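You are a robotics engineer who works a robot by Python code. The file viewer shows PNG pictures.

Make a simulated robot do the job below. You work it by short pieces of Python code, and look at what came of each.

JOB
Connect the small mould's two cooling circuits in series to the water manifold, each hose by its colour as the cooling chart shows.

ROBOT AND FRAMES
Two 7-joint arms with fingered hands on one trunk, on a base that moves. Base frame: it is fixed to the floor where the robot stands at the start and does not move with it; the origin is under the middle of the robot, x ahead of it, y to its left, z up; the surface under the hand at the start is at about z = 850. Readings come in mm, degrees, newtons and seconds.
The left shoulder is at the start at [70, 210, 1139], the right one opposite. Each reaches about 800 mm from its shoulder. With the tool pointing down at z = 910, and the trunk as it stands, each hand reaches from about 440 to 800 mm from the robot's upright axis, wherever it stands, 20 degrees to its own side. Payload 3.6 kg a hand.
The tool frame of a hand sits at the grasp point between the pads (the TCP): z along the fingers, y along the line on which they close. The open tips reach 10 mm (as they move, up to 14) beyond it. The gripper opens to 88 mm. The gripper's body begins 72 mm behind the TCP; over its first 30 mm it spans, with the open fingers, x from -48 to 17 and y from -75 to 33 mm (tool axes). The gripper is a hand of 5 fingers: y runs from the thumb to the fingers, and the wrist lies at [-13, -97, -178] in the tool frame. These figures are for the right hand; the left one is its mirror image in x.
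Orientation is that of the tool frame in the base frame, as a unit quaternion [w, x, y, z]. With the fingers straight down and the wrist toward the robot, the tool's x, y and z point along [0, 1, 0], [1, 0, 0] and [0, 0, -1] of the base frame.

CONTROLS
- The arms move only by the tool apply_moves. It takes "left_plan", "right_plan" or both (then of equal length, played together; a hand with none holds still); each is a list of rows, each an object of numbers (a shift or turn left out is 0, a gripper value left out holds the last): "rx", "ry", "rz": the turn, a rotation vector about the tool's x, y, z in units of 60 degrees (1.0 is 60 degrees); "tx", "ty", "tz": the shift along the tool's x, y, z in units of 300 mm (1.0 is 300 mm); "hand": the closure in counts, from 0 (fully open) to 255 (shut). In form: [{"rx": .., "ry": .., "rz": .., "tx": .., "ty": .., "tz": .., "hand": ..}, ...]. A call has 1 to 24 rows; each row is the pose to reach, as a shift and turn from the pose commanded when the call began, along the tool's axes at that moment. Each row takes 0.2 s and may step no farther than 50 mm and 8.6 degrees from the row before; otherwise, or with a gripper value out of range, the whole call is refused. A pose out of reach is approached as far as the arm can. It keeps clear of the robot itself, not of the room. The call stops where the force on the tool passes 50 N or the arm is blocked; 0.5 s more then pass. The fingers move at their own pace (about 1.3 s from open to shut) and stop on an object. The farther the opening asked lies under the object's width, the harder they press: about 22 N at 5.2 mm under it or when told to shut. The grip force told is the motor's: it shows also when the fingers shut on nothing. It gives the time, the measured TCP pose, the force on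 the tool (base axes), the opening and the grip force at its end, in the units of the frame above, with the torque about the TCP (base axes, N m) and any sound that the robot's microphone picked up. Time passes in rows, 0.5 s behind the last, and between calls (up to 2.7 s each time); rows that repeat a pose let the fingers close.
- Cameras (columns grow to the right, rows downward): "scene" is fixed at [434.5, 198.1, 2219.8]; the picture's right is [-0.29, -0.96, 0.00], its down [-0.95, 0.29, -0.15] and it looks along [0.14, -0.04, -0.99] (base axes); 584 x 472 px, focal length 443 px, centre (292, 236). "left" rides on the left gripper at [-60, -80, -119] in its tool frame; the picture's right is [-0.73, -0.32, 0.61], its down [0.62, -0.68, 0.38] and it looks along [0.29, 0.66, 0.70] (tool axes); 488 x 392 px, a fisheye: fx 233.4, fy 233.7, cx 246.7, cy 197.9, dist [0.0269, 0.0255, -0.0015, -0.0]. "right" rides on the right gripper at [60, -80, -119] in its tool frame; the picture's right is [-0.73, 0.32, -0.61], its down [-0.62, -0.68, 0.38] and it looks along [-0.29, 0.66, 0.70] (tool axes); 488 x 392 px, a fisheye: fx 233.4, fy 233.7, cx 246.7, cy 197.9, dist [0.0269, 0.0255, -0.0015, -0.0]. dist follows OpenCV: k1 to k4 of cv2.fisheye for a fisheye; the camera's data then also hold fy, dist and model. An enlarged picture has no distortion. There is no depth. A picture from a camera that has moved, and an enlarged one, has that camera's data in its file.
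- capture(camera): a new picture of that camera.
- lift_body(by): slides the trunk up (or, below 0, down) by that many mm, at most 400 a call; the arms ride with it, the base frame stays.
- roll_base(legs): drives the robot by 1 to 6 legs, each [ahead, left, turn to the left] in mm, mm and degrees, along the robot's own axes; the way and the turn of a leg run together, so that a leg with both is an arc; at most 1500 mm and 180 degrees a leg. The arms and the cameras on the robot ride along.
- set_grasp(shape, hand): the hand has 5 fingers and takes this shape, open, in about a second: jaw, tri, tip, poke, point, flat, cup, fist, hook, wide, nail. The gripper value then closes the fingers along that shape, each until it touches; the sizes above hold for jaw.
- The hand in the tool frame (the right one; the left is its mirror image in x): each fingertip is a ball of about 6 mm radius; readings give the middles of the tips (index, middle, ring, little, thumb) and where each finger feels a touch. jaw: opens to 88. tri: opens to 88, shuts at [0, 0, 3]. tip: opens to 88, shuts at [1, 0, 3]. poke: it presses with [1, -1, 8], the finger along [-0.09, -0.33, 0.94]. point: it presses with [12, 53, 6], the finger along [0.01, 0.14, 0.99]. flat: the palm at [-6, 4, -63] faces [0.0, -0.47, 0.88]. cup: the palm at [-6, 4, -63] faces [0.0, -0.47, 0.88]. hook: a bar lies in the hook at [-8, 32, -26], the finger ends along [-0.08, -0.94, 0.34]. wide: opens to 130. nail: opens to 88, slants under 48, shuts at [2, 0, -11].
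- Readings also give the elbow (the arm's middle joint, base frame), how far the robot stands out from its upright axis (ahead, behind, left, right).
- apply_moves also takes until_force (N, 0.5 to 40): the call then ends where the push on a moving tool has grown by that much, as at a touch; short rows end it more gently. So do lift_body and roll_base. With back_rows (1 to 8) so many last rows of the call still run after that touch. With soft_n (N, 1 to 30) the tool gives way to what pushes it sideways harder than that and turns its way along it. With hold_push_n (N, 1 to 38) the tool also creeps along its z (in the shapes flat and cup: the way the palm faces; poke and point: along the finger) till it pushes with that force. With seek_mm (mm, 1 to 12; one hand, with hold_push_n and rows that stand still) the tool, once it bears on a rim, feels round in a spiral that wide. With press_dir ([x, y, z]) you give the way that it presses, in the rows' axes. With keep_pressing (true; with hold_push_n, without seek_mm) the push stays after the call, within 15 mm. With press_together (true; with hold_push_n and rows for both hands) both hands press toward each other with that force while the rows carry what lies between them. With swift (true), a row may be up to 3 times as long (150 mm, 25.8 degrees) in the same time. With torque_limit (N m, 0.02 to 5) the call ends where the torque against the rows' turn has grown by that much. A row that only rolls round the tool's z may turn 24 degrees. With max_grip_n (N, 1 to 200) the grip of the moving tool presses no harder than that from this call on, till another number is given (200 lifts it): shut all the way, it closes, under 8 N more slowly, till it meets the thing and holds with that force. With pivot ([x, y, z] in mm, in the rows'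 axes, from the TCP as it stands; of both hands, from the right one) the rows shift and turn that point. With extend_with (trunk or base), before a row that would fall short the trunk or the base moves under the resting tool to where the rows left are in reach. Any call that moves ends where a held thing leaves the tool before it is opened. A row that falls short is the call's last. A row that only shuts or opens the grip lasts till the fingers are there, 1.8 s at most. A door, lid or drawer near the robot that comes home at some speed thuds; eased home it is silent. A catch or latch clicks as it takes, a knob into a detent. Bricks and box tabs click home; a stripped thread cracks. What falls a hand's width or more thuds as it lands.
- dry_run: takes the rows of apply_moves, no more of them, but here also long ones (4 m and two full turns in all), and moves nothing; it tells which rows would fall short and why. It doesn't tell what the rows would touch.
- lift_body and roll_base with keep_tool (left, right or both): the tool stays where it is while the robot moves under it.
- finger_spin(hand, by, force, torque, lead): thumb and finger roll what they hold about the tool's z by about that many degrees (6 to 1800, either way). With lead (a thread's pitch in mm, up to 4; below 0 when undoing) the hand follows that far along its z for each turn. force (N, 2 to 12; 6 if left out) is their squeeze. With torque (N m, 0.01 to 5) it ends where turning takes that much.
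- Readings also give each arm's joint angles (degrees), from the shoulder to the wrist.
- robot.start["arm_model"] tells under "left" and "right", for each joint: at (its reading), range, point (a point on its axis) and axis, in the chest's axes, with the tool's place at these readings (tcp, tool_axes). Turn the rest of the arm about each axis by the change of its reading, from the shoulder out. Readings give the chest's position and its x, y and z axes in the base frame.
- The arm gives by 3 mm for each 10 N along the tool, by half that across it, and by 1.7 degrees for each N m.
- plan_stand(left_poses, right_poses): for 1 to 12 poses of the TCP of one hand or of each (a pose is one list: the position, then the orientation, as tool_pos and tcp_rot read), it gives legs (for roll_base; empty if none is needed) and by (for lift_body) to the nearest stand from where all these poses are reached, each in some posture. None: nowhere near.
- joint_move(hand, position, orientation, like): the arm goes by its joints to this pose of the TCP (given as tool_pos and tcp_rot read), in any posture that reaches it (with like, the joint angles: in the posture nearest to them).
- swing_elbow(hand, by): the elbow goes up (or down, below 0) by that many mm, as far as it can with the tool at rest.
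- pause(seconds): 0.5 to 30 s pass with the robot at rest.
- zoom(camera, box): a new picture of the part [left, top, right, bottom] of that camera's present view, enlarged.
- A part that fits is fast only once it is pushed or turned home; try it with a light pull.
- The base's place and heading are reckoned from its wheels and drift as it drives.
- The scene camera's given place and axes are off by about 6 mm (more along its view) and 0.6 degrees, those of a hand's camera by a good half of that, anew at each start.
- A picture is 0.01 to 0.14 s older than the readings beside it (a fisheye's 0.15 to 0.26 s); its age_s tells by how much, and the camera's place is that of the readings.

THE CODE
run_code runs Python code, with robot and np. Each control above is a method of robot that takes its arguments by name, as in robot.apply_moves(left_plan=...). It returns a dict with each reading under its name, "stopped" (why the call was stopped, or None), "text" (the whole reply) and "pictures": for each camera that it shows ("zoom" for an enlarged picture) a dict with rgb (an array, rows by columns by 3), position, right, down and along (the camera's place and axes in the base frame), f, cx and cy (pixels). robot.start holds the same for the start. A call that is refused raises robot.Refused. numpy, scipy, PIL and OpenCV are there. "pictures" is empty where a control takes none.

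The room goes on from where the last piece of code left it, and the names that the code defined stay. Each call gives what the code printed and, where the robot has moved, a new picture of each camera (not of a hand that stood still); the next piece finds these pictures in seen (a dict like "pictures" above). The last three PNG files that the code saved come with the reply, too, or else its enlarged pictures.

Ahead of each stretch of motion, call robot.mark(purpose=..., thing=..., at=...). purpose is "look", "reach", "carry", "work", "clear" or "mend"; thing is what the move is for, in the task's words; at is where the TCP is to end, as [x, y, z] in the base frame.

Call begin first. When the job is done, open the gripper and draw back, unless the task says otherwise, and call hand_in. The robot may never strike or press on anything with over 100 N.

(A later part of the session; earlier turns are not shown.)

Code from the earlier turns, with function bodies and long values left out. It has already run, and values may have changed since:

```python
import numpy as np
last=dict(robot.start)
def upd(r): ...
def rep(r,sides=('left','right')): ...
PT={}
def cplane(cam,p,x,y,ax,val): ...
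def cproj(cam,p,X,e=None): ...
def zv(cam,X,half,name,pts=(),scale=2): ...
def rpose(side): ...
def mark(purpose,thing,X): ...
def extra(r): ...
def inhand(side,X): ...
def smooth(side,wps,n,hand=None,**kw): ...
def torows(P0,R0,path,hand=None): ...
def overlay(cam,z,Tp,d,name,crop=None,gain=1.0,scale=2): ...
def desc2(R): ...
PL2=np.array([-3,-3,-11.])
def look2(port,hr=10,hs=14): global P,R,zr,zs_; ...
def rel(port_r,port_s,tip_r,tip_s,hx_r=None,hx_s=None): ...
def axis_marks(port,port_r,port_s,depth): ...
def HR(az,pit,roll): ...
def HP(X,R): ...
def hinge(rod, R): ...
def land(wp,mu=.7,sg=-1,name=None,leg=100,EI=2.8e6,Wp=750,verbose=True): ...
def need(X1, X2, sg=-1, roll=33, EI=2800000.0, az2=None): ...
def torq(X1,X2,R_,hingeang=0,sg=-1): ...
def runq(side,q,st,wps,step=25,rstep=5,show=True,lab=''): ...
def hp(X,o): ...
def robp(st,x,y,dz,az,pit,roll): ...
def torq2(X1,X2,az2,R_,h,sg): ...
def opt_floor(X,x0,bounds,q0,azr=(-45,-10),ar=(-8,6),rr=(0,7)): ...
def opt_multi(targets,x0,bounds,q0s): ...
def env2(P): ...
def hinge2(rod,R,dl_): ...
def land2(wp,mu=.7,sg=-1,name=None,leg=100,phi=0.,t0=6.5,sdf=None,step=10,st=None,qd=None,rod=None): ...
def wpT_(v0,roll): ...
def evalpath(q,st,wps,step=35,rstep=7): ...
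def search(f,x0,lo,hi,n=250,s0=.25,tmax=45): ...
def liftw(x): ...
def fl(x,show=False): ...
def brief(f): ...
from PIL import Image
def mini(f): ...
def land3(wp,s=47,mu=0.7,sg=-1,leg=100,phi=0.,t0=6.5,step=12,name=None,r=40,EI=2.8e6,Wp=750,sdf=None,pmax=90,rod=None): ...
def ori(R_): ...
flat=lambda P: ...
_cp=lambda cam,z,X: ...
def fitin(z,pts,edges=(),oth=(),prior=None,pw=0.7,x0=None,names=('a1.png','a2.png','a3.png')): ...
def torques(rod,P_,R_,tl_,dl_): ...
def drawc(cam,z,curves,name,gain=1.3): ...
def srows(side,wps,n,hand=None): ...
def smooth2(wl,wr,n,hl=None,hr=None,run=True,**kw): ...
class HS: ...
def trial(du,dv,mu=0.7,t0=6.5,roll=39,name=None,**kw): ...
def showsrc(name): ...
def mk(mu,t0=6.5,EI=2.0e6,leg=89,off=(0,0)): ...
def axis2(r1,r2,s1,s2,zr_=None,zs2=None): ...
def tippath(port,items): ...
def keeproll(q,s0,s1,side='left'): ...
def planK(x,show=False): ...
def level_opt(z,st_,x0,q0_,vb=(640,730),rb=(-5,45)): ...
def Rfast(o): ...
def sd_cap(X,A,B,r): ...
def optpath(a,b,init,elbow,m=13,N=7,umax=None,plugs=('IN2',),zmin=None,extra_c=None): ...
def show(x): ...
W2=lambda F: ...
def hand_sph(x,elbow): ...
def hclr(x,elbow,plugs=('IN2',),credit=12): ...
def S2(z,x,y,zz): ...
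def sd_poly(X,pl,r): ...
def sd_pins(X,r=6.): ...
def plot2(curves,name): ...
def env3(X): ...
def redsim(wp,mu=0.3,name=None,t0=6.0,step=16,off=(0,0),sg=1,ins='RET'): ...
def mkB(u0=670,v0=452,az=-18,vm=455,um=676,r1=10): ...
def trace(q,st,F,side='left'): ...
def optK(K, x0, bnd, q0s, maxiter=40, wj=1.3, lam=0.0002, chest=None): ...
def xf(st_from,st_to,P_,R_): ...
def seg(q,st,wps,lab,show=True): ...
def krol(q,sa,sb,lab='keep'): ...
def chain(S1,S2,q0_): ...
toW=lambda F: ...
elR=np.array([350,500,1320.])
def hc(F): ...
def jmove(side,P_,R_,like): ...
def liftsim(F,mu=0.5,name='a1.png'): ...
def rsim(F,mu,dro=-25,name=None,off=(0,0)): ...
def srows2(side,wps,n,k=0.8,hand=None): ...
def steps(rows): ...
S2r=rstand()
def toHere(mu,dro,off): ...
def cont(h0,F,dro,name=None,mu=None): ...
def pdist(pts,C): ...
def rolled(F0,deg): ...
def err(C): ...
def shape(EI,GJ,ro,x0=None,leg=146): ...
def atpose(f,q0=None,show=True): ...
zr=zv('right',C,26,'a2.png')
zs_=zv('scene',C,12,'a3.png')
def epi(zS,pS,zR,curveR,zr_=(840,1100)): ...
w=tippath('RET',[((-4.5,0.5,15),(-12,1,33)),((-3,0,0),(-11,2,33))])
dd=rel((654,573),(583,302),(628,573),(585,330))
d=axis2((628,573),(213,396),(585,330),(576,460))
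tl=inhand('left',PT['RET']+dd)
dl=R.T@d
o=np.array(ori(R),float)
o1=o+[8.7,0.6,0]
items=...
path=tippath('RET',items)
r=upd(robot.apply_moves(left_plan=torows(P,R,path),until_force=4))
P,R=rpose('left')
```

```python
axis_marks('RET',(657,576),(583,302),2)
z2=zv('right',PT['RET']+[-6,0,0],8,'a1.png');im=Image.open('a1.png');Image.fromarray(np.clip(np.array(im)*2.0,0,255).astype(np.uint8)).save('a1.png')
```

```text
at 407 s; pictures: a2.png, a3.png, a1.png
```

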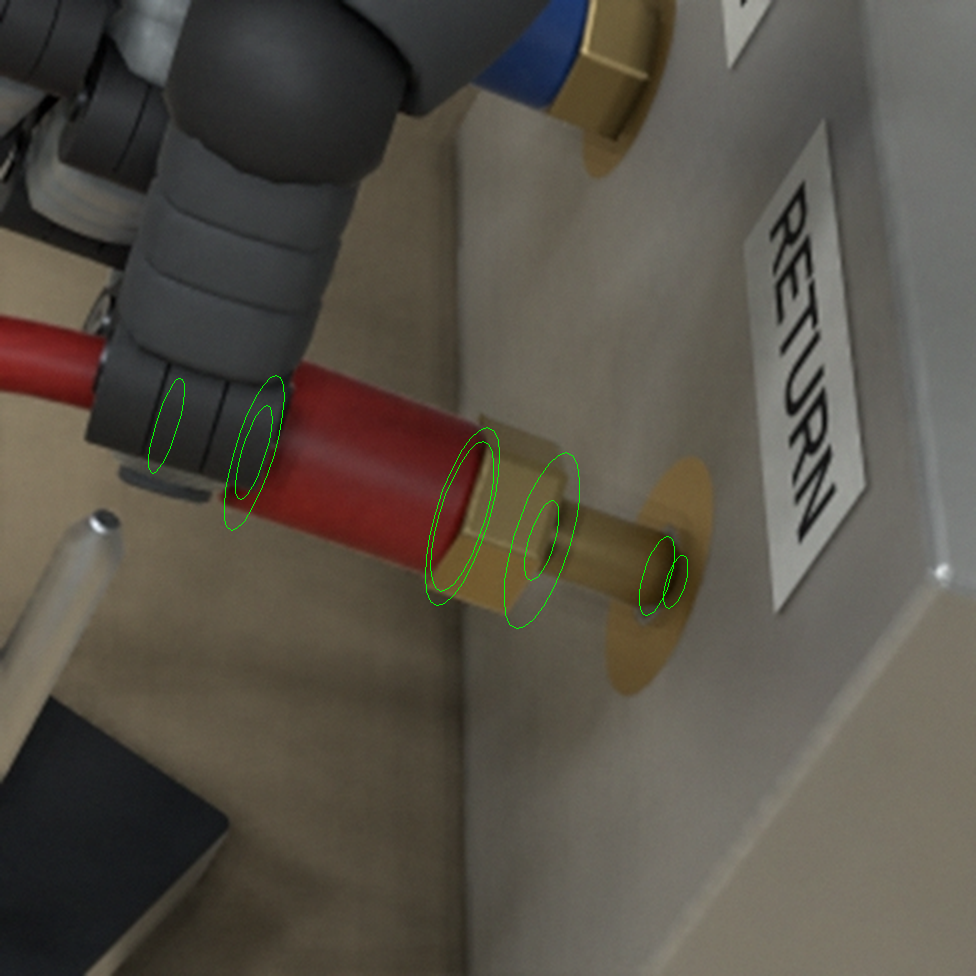

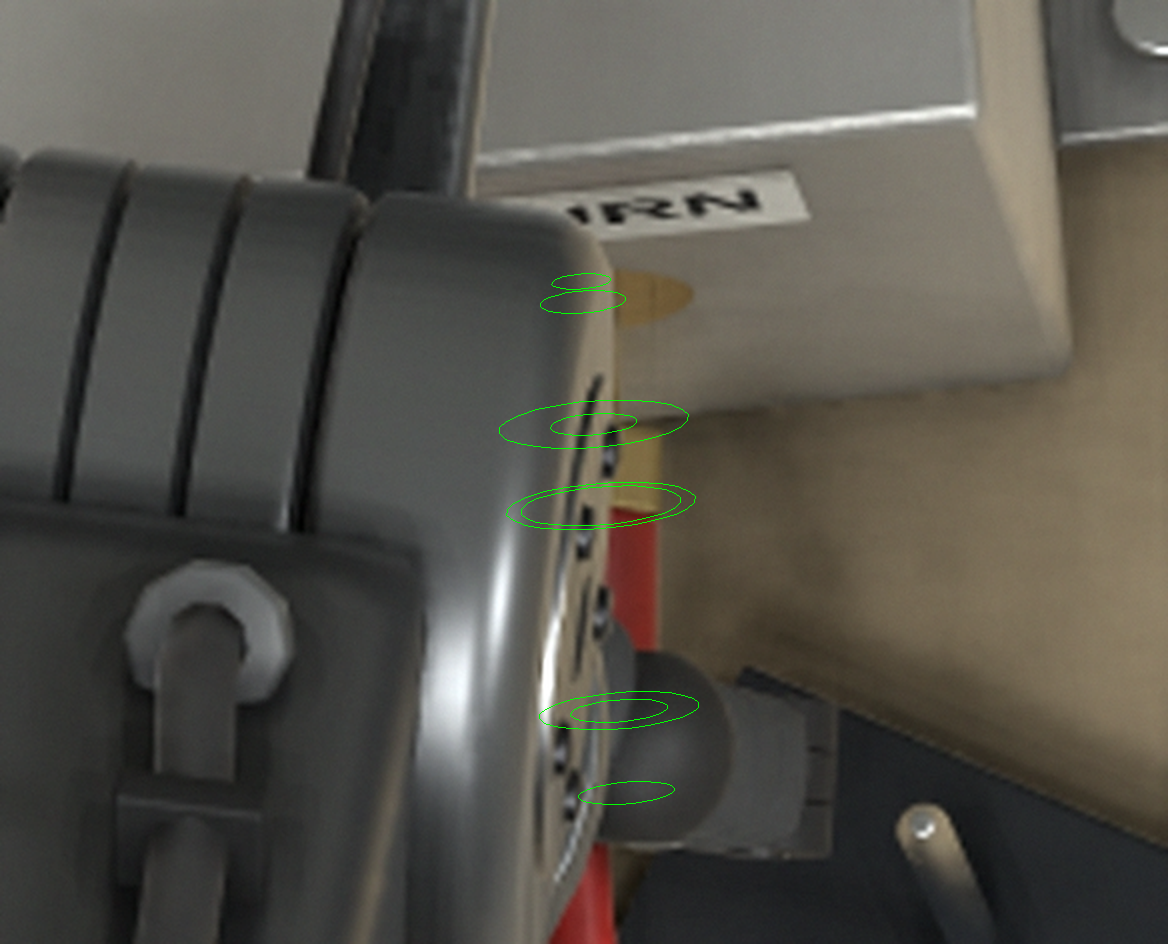

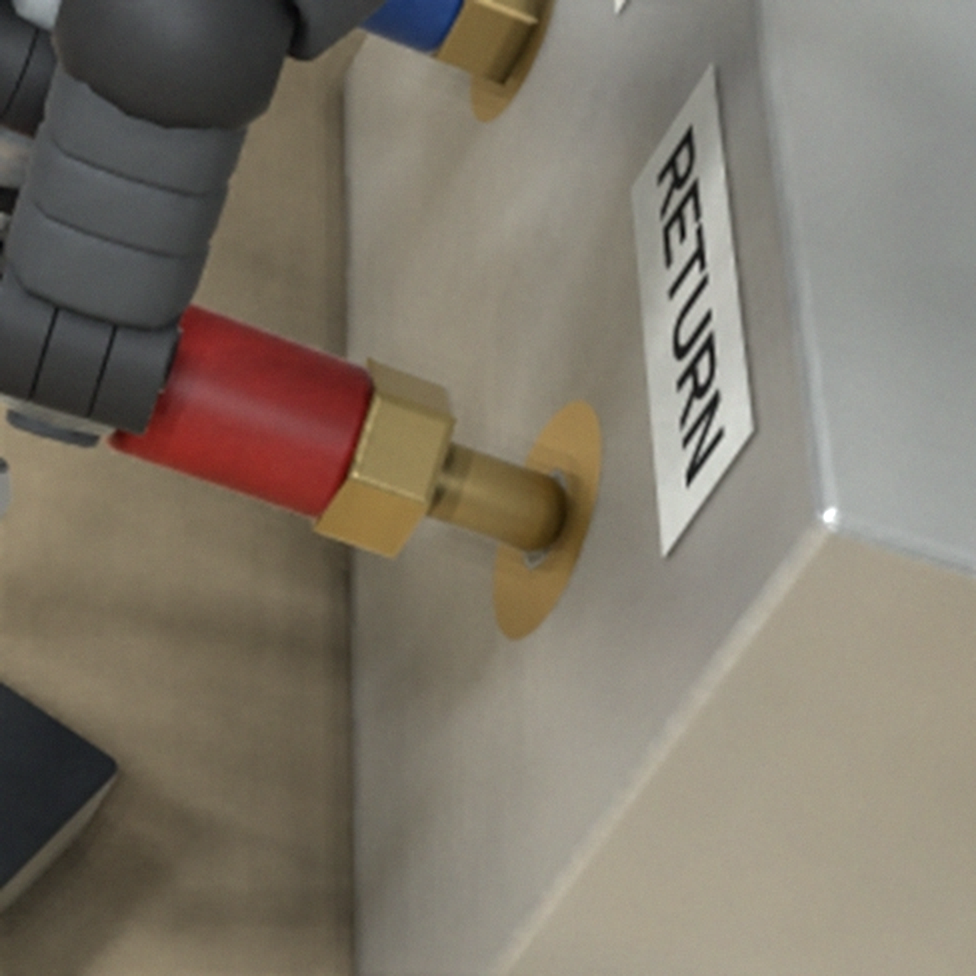

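```python
P,R=rpose('left');o=np.array(ori(R),float);t0_=P+R@tl-PT['RET'];o1=np.array([-0.8,1.8,33.4])
items=[(t0_+[0.2,0,-0.6],o+(o1-o)*0.35),(t0_+[0.8,0,-1.1],o+(o1-o)*0.7),(t0_+[1.8,0.1,-1.2],o1),(t0_+[2.8,0.1,-1.2],o1),(t0_+[3.8,0.1,-1.2],o1),(t0_+[4.8,0.1,-1.2],o1),(t0_+[5.8,0.1,-1.2],o1)]
path=tippath('RET',items)
r=upd(robot.apply_moves(left_plan=torows(P,R,path),until_force=3.5));rep(r,('left',));P,R=rpose('left');print(P+R@tl-PT['RET'],ori(R),extra(r));look2('RET',hr=18,hs=10)
axis_marks('RET',(657,576),(583,302),4)
```

```text
t 408.6 stopped stopped in row 5 (left hand): the force on the tool changed by as much as was asked; the commanded pose now lies on the row's line, as far along as the tool got stand [ 172.88    8.1    -2.58 1390.3 ]
left P [682.66 405.7  888.8 ] F [-5.29  0.49 -1.3 ] w 4.0 g 7.1 q [52.6, 52.9, -88.2, 58.6, 80.0, -52.9, 101.9]
[ 0.65  1.09 -2.48] (np.float64(-1.0442275784963222), np.float64(2.024760451654173), np.float64(33.563280795804374)) ['left_touch: [[-3.8, 2.9, -9.8], -, -, -, [-2.9, -6.1, -10.8]]', "left joints allow a turn about the tool's z of: [50.0, -30.0]", "stopped in row 5 (left hand): the force on the tool changed by as much as was asked; the commanded pose now lies on the row's line, as far along as the tool got"]
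at 409 s; pictures: scene, left, a2.png, a3.png
```

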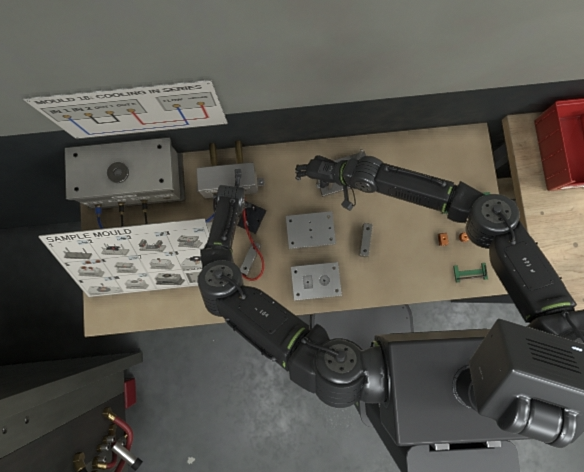

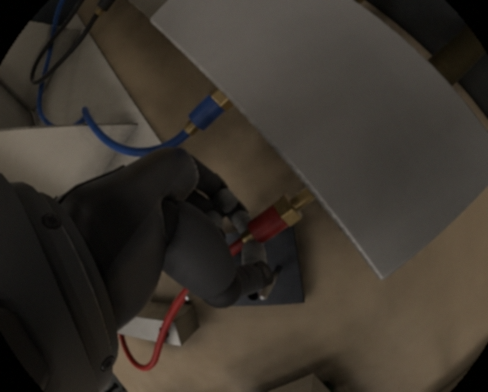

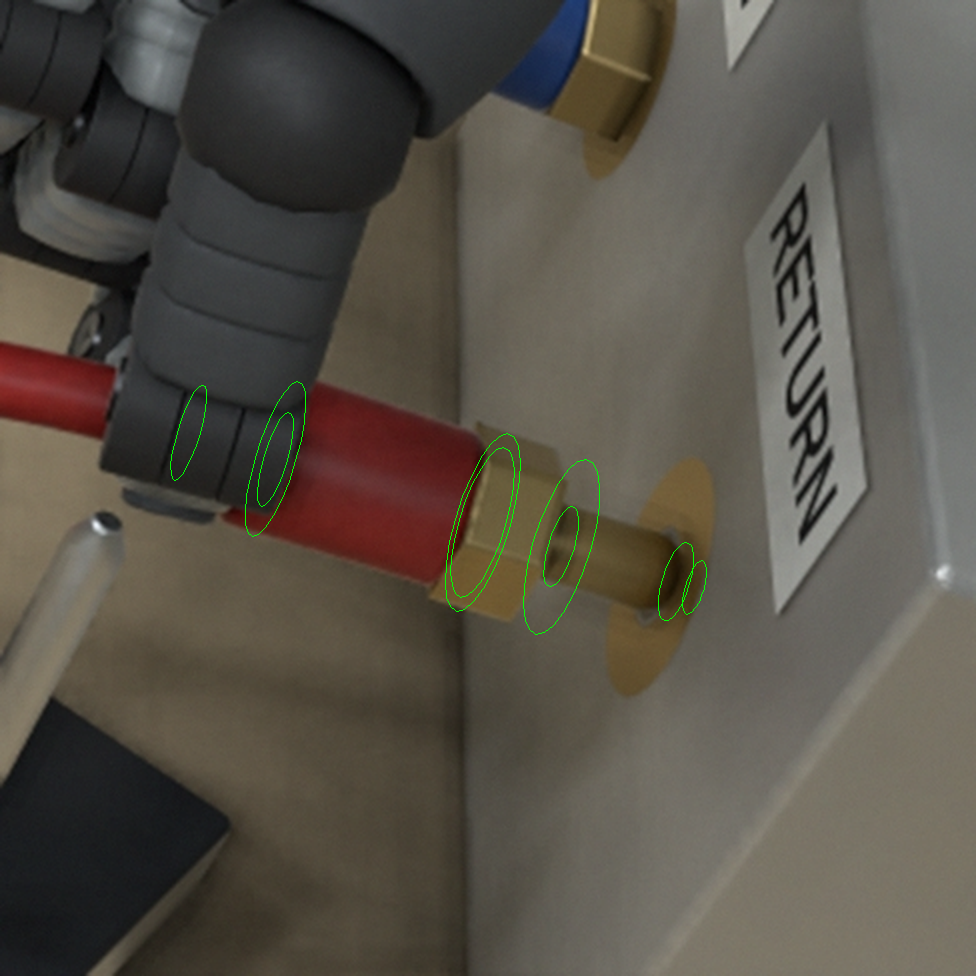

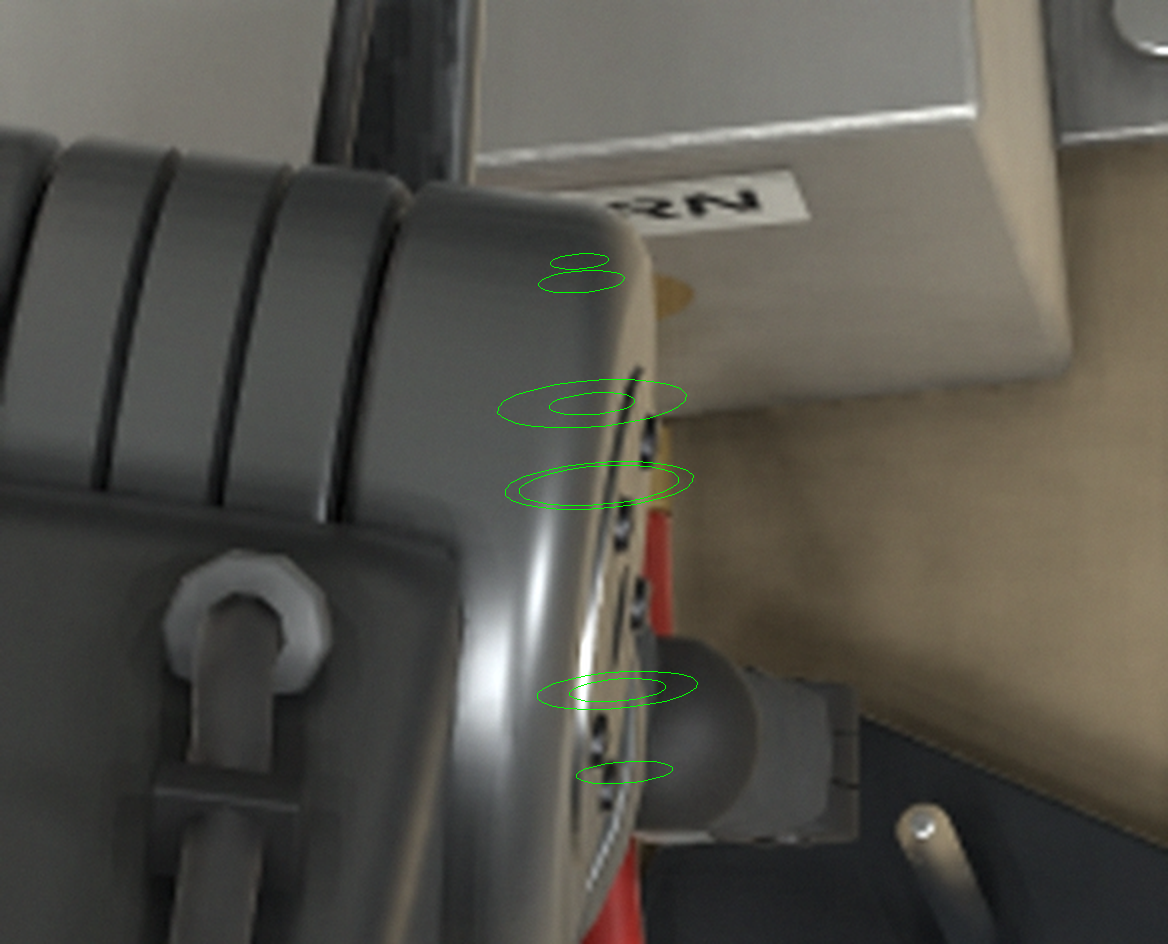

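```python
for cam,z in(('right',zr),('scene',zs_)):
    c=cproj(cam,z,PT['RET'])[0]*2;print(cam,c.round(1),[((cproj(cam,z,PT['RET']+e)[0]*2-c)).round(1).tolist() for e in np.eye(3)])
P,R=rpose('left');zl=zv('left',P+R@(PL2+[-28,0,0]),62,'a1.png')
c=cproj('left',zl,PT['RET'])[0]*2;print('left',c.round(1),[((cproj('left',zl,PT['RET']+e)[0]*2-c)).round(1).tolist() for e in np.eye(3)])
overlay('left',zl,PT['RET'],np.array([1.,0,0]),'a1.png',gain=2.2)
z2=zv('right',PT['RET']+[-4,0,0],8,'a2.png');im=Image.fromarray(np.clip(z2['rgb']*2.3,0,255).astype(np.uint8));c=cproj('right',z2,PT['RET'])[0];print(c*2)
im.crop((c[0]-90,c[1]-80,c[0]+70,c[1]+80)).resize((960,960),Image.BICUBIC).save('a2.png')
```

```text
right [655.9 571.5] [[9.4, 2.9], [-0.4, -7.1], [4.3, -6.5]]
scene [558.3 298.7] [[-0.9, -10.2], [-10.5, 1.1], [-1.2, -2.6]]
left [627.9 287.6] [[10.6, -8.6], [-8.7, -10.1], [-0.6, -0.3]]
[525.28 497.85]
at 409 s; pictures: a1.png, a2.png
```

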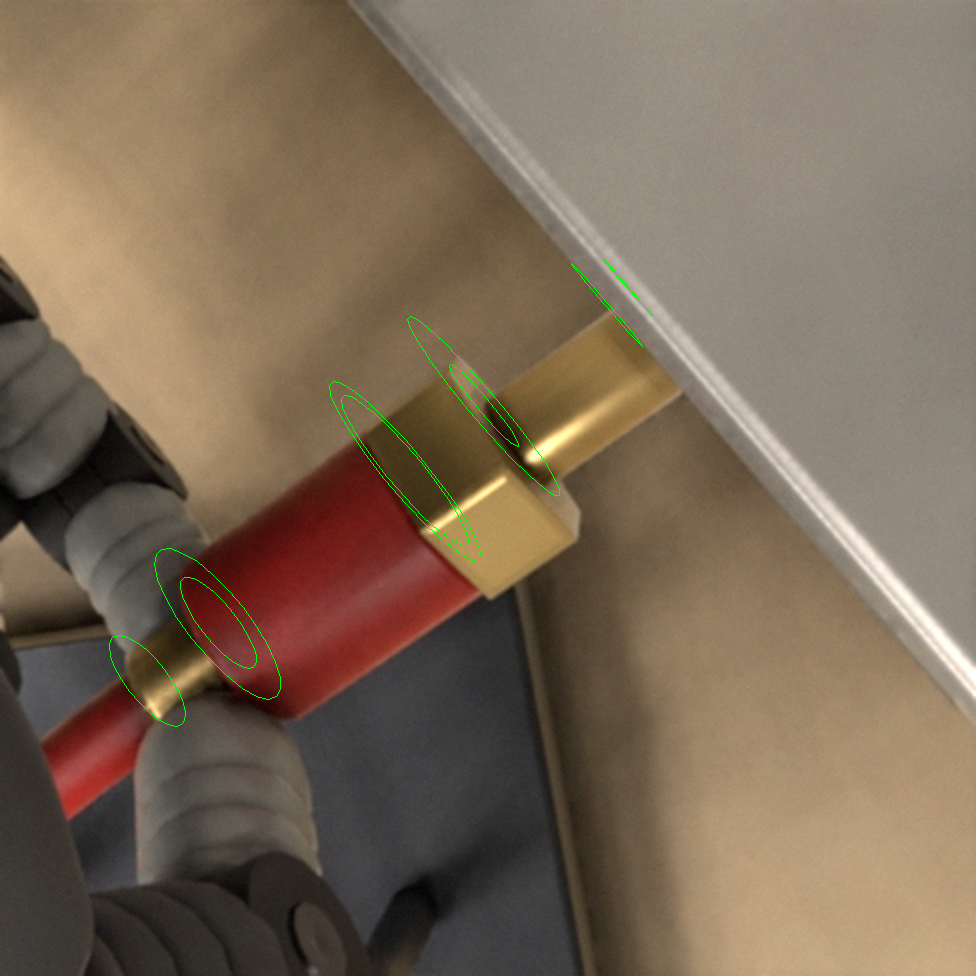

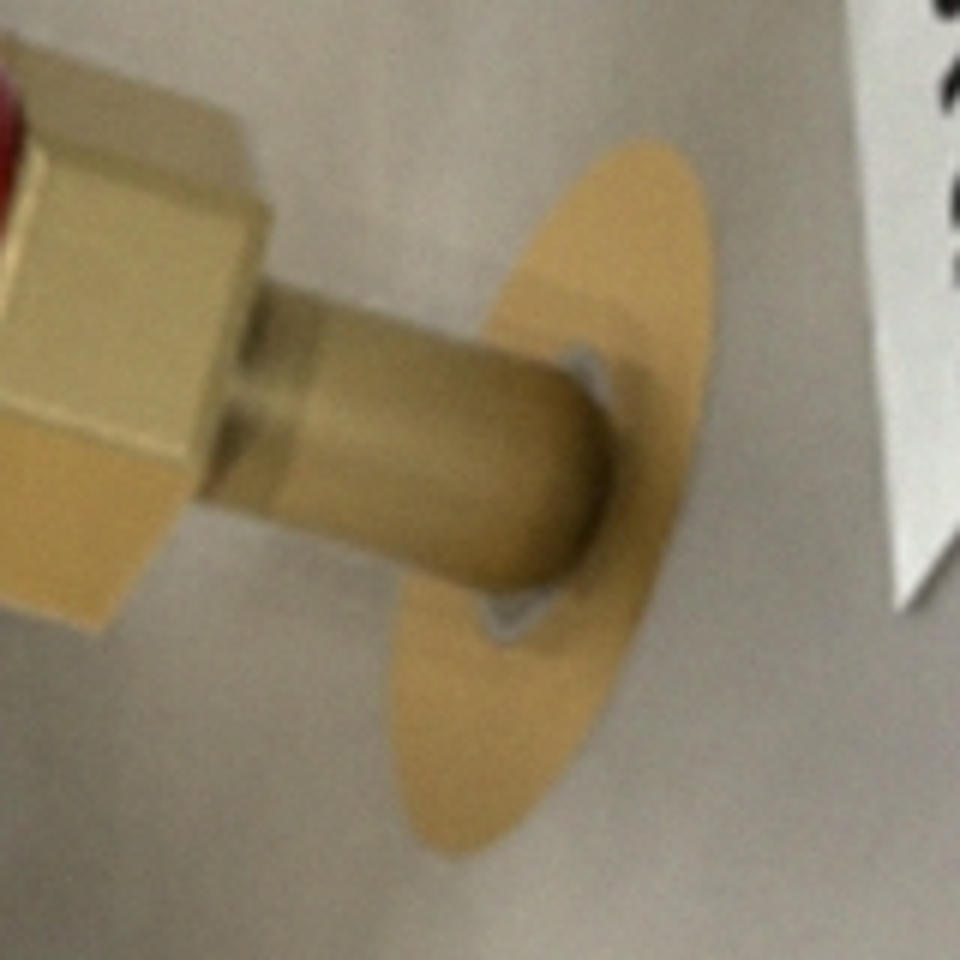

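```python
zl2=zv('left',PT['FLOW']+[-22,0,0],45,'a2.png');overlay('left',zl2,PT['FLOW']+[14,0,0],np.array([1.,0,0]),'a2.png',gain=2.2)
zl3=zv('left',np.array([732,360,949.]),40,'a3.png',pts=['mtr'])
for nm,(x,y) in dict(n1a=(612,314),n1b=(681,392),n2a=(497,396),n2b=(562,478),s1a=(362,446),s1b=(480,595),s2a=(205,548),s2b=(293,718)).items():print(nm,cplane('left',zl,x/2,y/2,2,900).round(1))
print(PT['RET'],PT['FLOW'])
```

```text
a3.png mtr 441 409
n1a [730.3 403.9 900. ]
n1b [730.4 396.1 900. ]
n2a [719.7 404.6 900. ]
n2b [719.4 396.6 900. ]
s1a [709.  408.2 900. ]
s1b [708.8 393.5 900. ]
s2a [693.5 410.  900. ]
s2b [690.5 394.9 900. ]
[732.42 404.66 899.61] [732.06 484.38 899.28]
at 409 s; pictures: a2.png, a3.png
```

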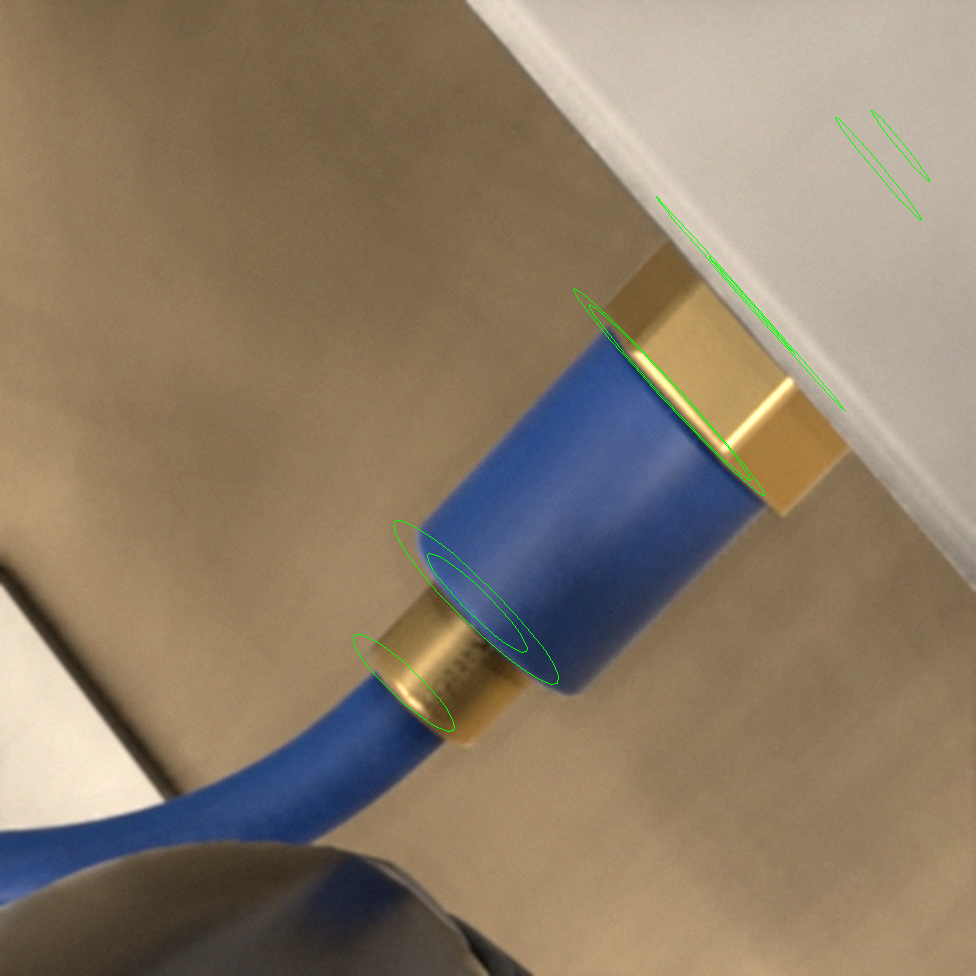

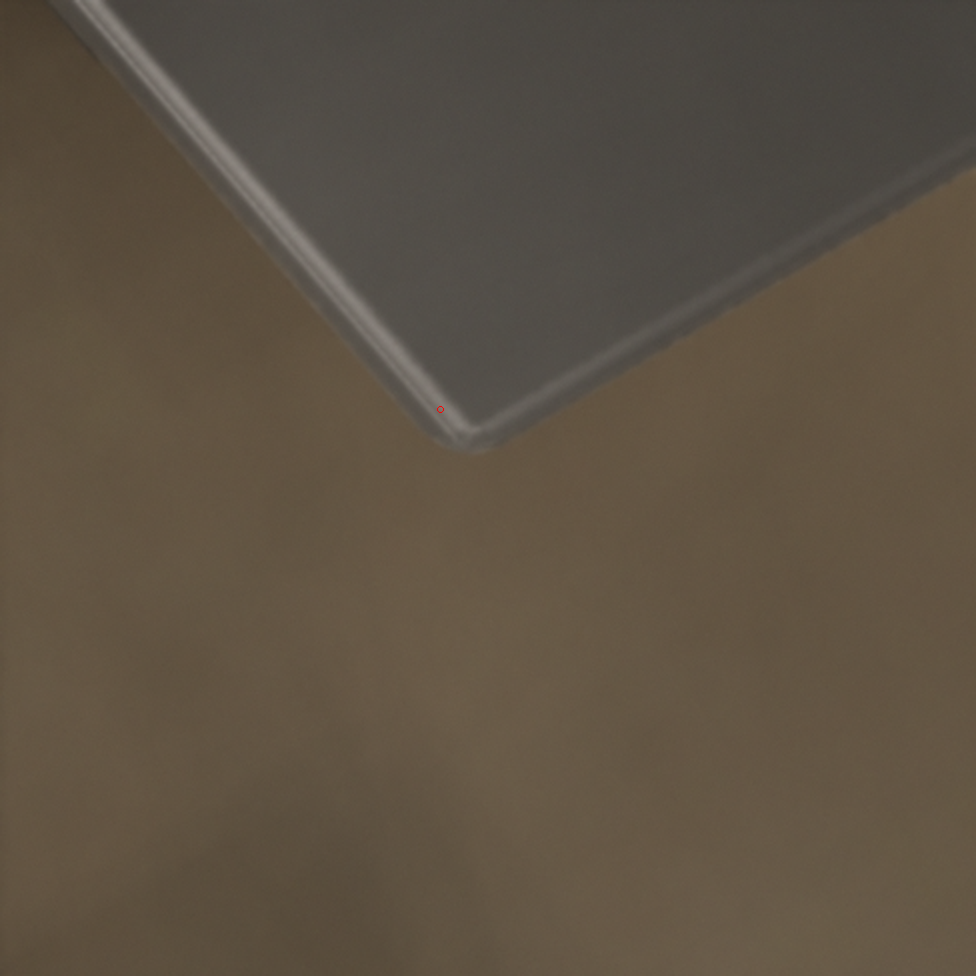

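```python
P,R=rpose('left');o=np.array(ori(R),float);t0_=P+R@tl-PT['RET'];o1=np.array([-10.0,1.8,33.3])
items=[(t0_+[-3,0,0],o+(o1-o)*0.15),((-2.4,0.6,-1.0),o+(o1-o)*0.55),((-2.2,0.2,-0.2),o+(o1-o)*0.9),((-2.2,0.1,0),o1)]
mark('mend','red hose plug at RETURN',tippath('RET',items[-1:])[0][0])
r=upd(robot.apply_moves(left_plan=torows(P,R,tippath('RET',items))));rep(r,('left',));P,R=rpose('left');print(P+R@tl-PT['RET'],ori(R),extra(r));look2('RET',hr=18,hs=10)
zl=zv('left',P+R@(PL2+[-28,0,0]),62,'a1.png');overlay('left',zl,PT['RET'],np.array([1.,0,0]),'a1.png',gain=2.2)
```

```text
t 409.9 stopped None stand [ 173.      7.51   -2.58 1390.2 ]
left P [679.59 412.54 892.2 ] F [ 0.33 -0.14 -1.  ] w 4.0 g 7.0 q [52.8, 53.0, -87.7, 57.2, 80.9, -53.1, 90.9]
[-1.78 -0.05  0.36] (np.float64(-10.070439155146815), np.float64(1.3332804665852946), np.float64(33.30893844027094)) ['left_touch: [[-3.1, 3.2, -10.3], -, -, -, [-2.1, -6.5, -10.6]]', "left joints allow a turn about the tool's z of: [40.0, -30.0]"]
at 410 s; pictures: scene, left, a2.png, a3.png, a1.png
```

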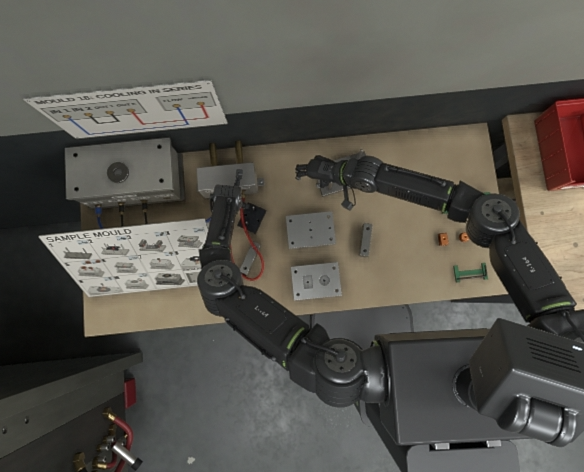

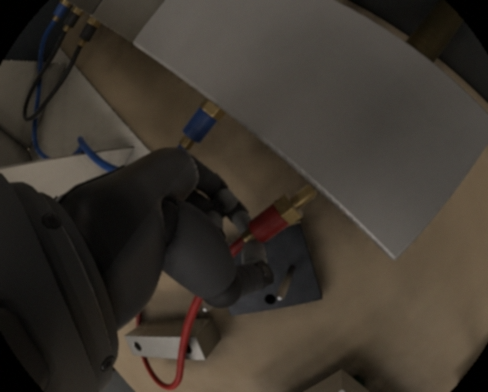

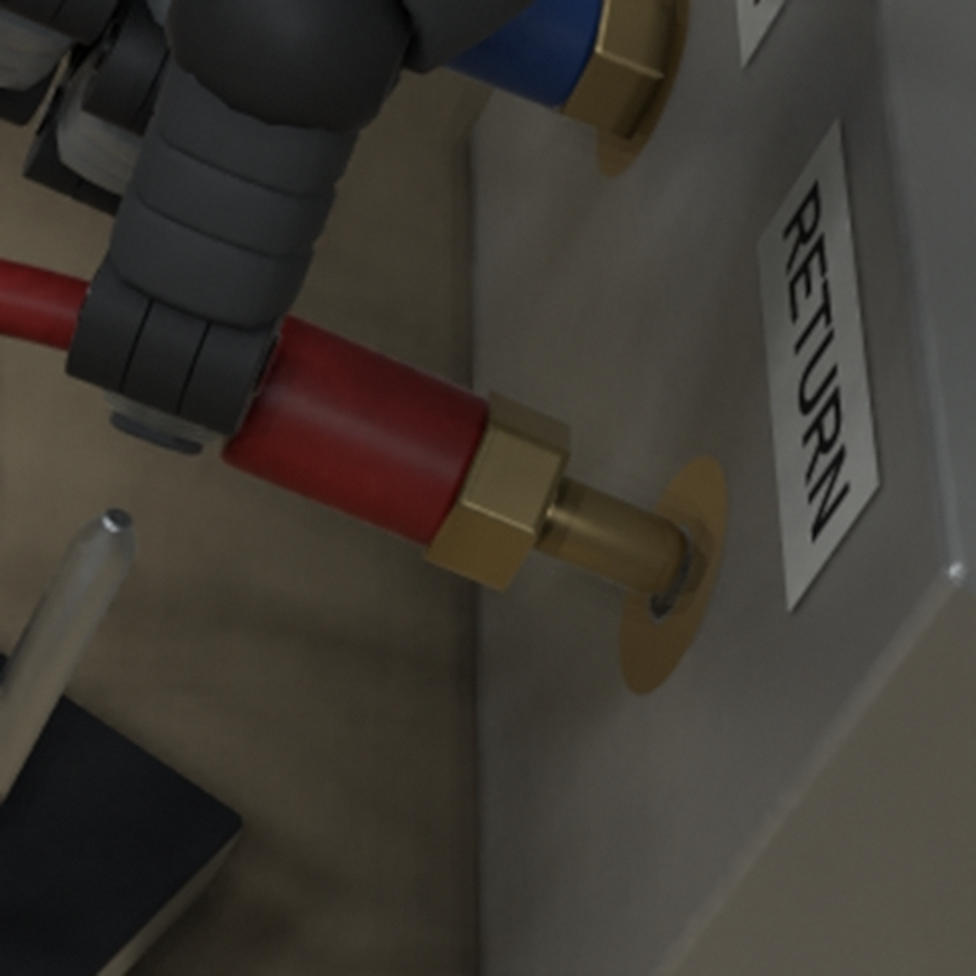

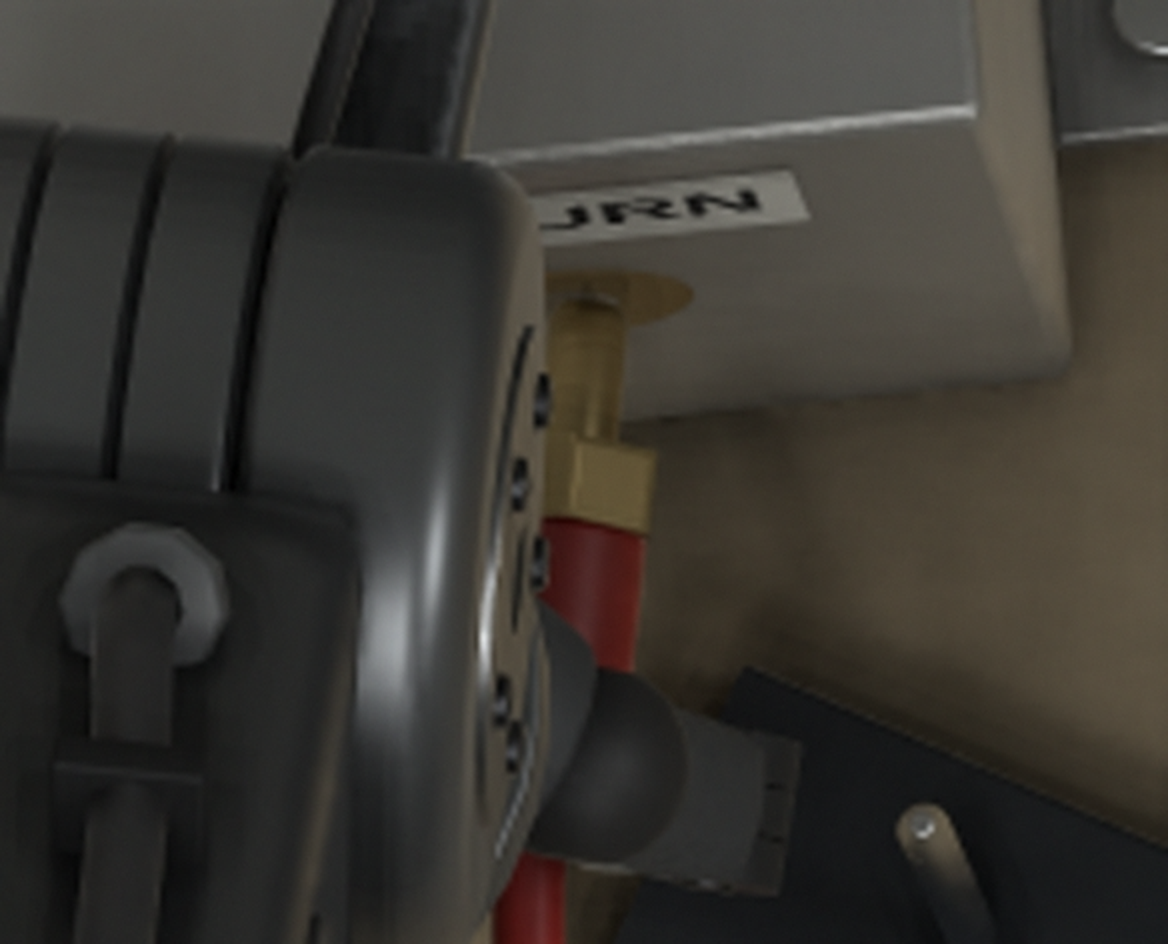

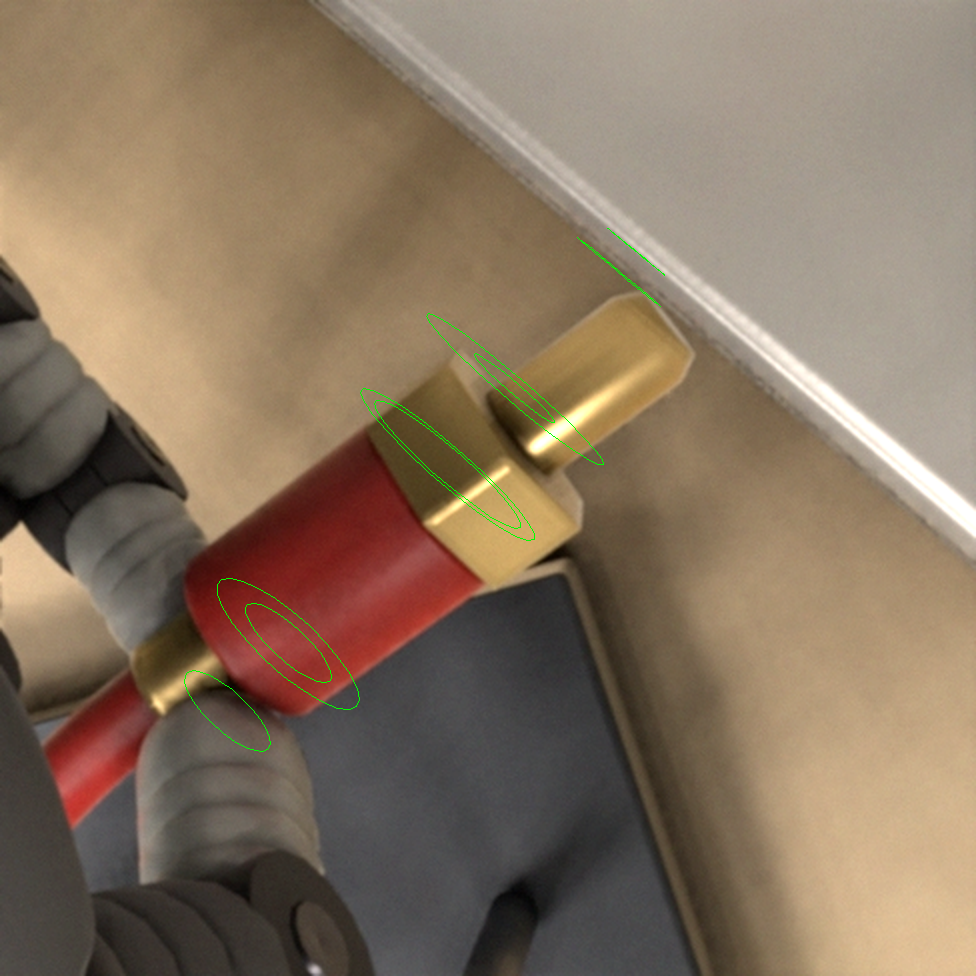

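```python
dd=rel((674,576),(583,302),(675,559),(592,308))
d=axis2((675,559),(258,388),(592,308),(584,440))
print('left cam tip',cplane('left',zl,667/2,324/2,2,901).round(1)-PT['RET'].round(1))
z2=zv('right',PT['RET']+[-4,0,0],8,'a2.png');im=Image.fromarray(np.clip(z2['rgb']*2.3,0,255).astype(np.uint8));c=cproj('right',z2,PT['RET'])[0]
im.crop((c[0]-90,c[1]-80,c[0]+70,c[1]+80)).resize((960,960),Image.BICUBIC).save('a2.png')
acc=[robot.zoom(camera='scene',box=None) if False else zv('scene',PT['RET']+[-4,0,0],8,'a3.png') for i in range(4)]
c=cproj('scene',acc[0],PT['RET'])[0];im=Image.fromarray(np.clip(np.mean([a['rgb'] for a in acc],0)*2.0,0,255).astype(np.uint8));im.crop((c[0]-70,c[1]-50,c[0]+90,c[1]+110)).resize((960,960),Image.BICUBIC).save('a3.png')
```

```text
tip-port [-1.46 -1.11  3.19] [0.23 0.23]
az -8.4 pitch 0.4
left cam tip [-2.7 -5.4  1.4]
at 410 s; pictures: a2.png, a3.png
```

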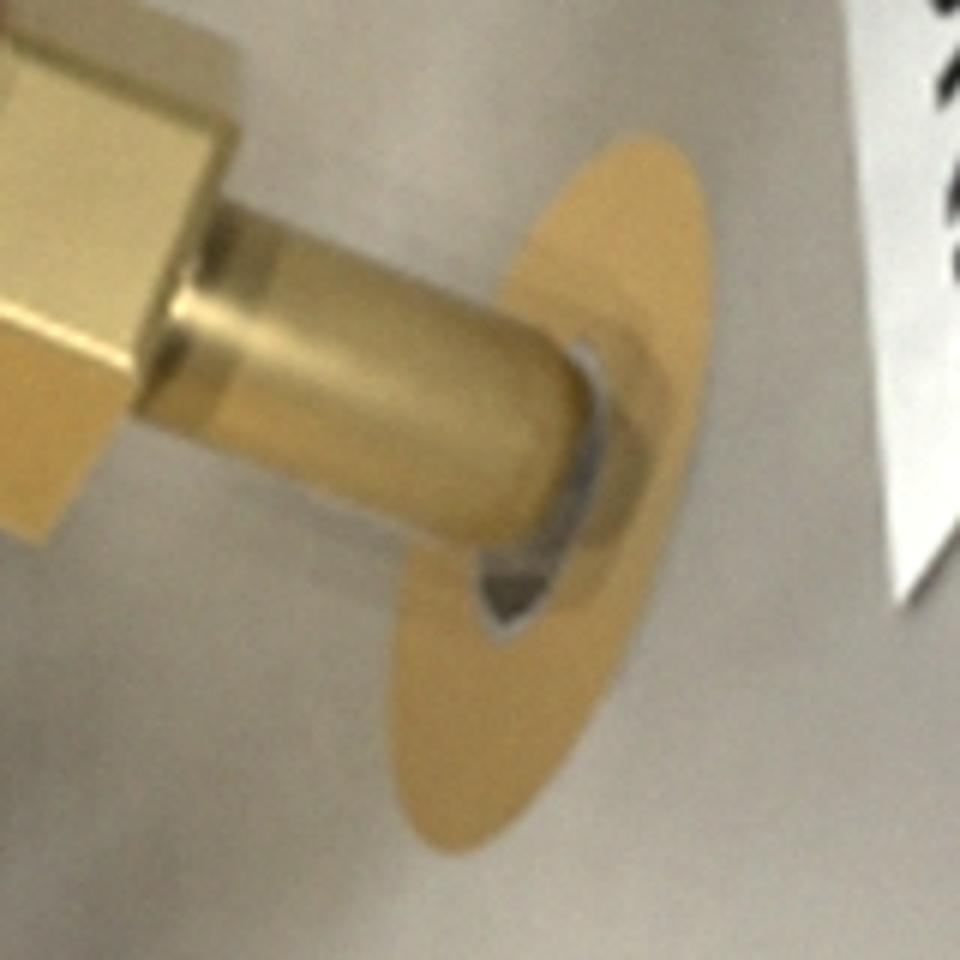

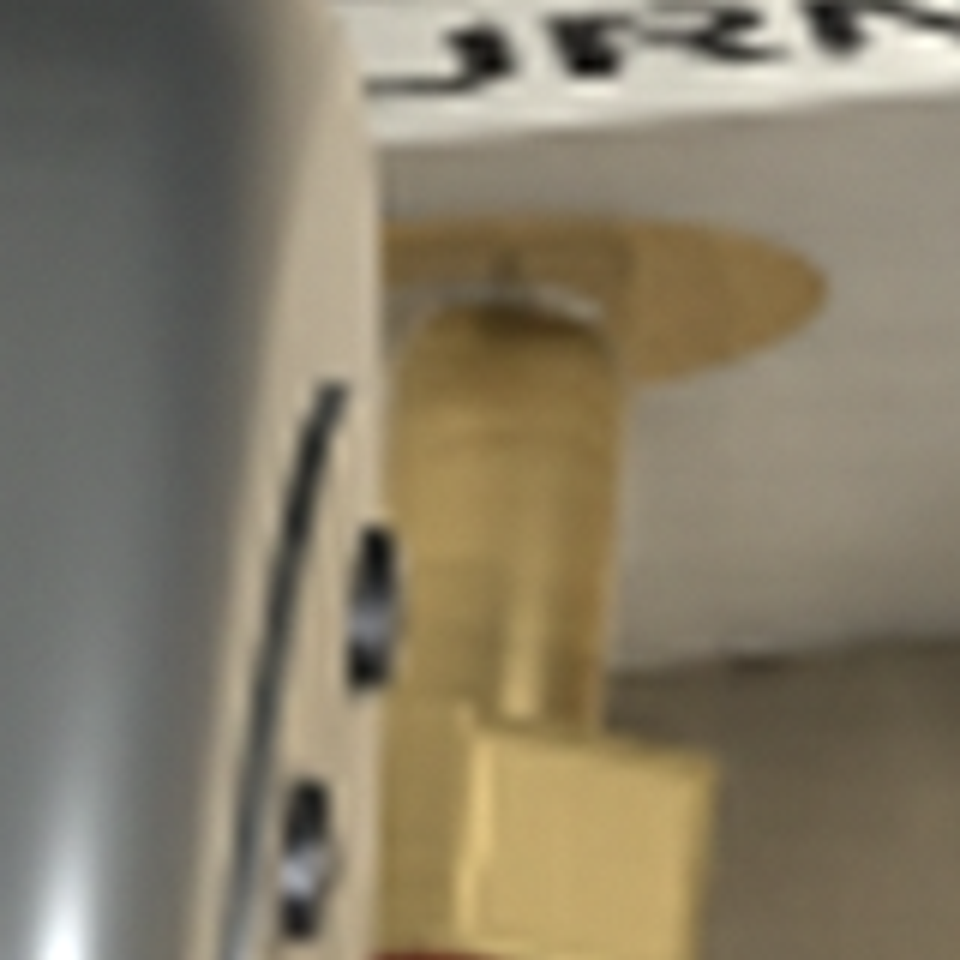

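```python
dd=rel((674,576),(562,303),(675,559),(592,308))
P,R=rpose('left');tl=inhand('left',PT['RET']+dd);dl=R.T@d;print(tl,dl,tl-47*dl)
```

```text
tip-port [-2.25 -3.25  5.12] [0.23 0.23]
[-50.42  -2.16 -12.18] [-1.    0.03 -0.  ] [ -3.44  -3.72 -12.05]
at 410 s; pictures: none, as the robot has not moved
```

```python
o=np.array(ori(R),float)
path=tippath('RET',[((-2.4,-1.8,2.8),o),((-2.2,-0.3,0.5),o),((-2.0,0,0),o)])
mark('work','red hose plug into RETURN',tippath('RET',[((14,0,0),o)])[0][0])
r=upd(robot.apply_moves(left_plan=torows(P,R,path)));rep(r,('left',));P,R=rpose('left');print(P+R@tl-PT['RET'],ori(R));look2('RET',hr=18,hs=10)
print(cproj('right',zr,PT['RET'])[0]*2,cproj('scene',zs_,PT['RET'])[0]*2)
zl=zv('left',P+R@(PL2+[-28,0,0]),62,'a1.png');overlay('left',zl,PT['RET']+[0,-1.5,0],np.array([1.,0,0]),'a1.png',gain=2.2)
```

```text
t 410.7 stopped None stand [ 172.98    7.61   -2.58 1390.2 ]
left P [681.55 414.45 886.7 ] F [-0.59 -0.12  0.5 ] w 4.0 g 7.1 q [52.3, 52.4, -87.5, 55.6, 81.4, -52.7, 89.7]
[-0.27 -1.35 -0.38] (np.float64(-10.070439155146815), np.float64(1.3332804665852946), np.float64(33.30893844027094))
[654.84 570.92] [558.32 298.74]
at 411 s; pictures: scene, left, a2.png, a3.png, a1.png
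```

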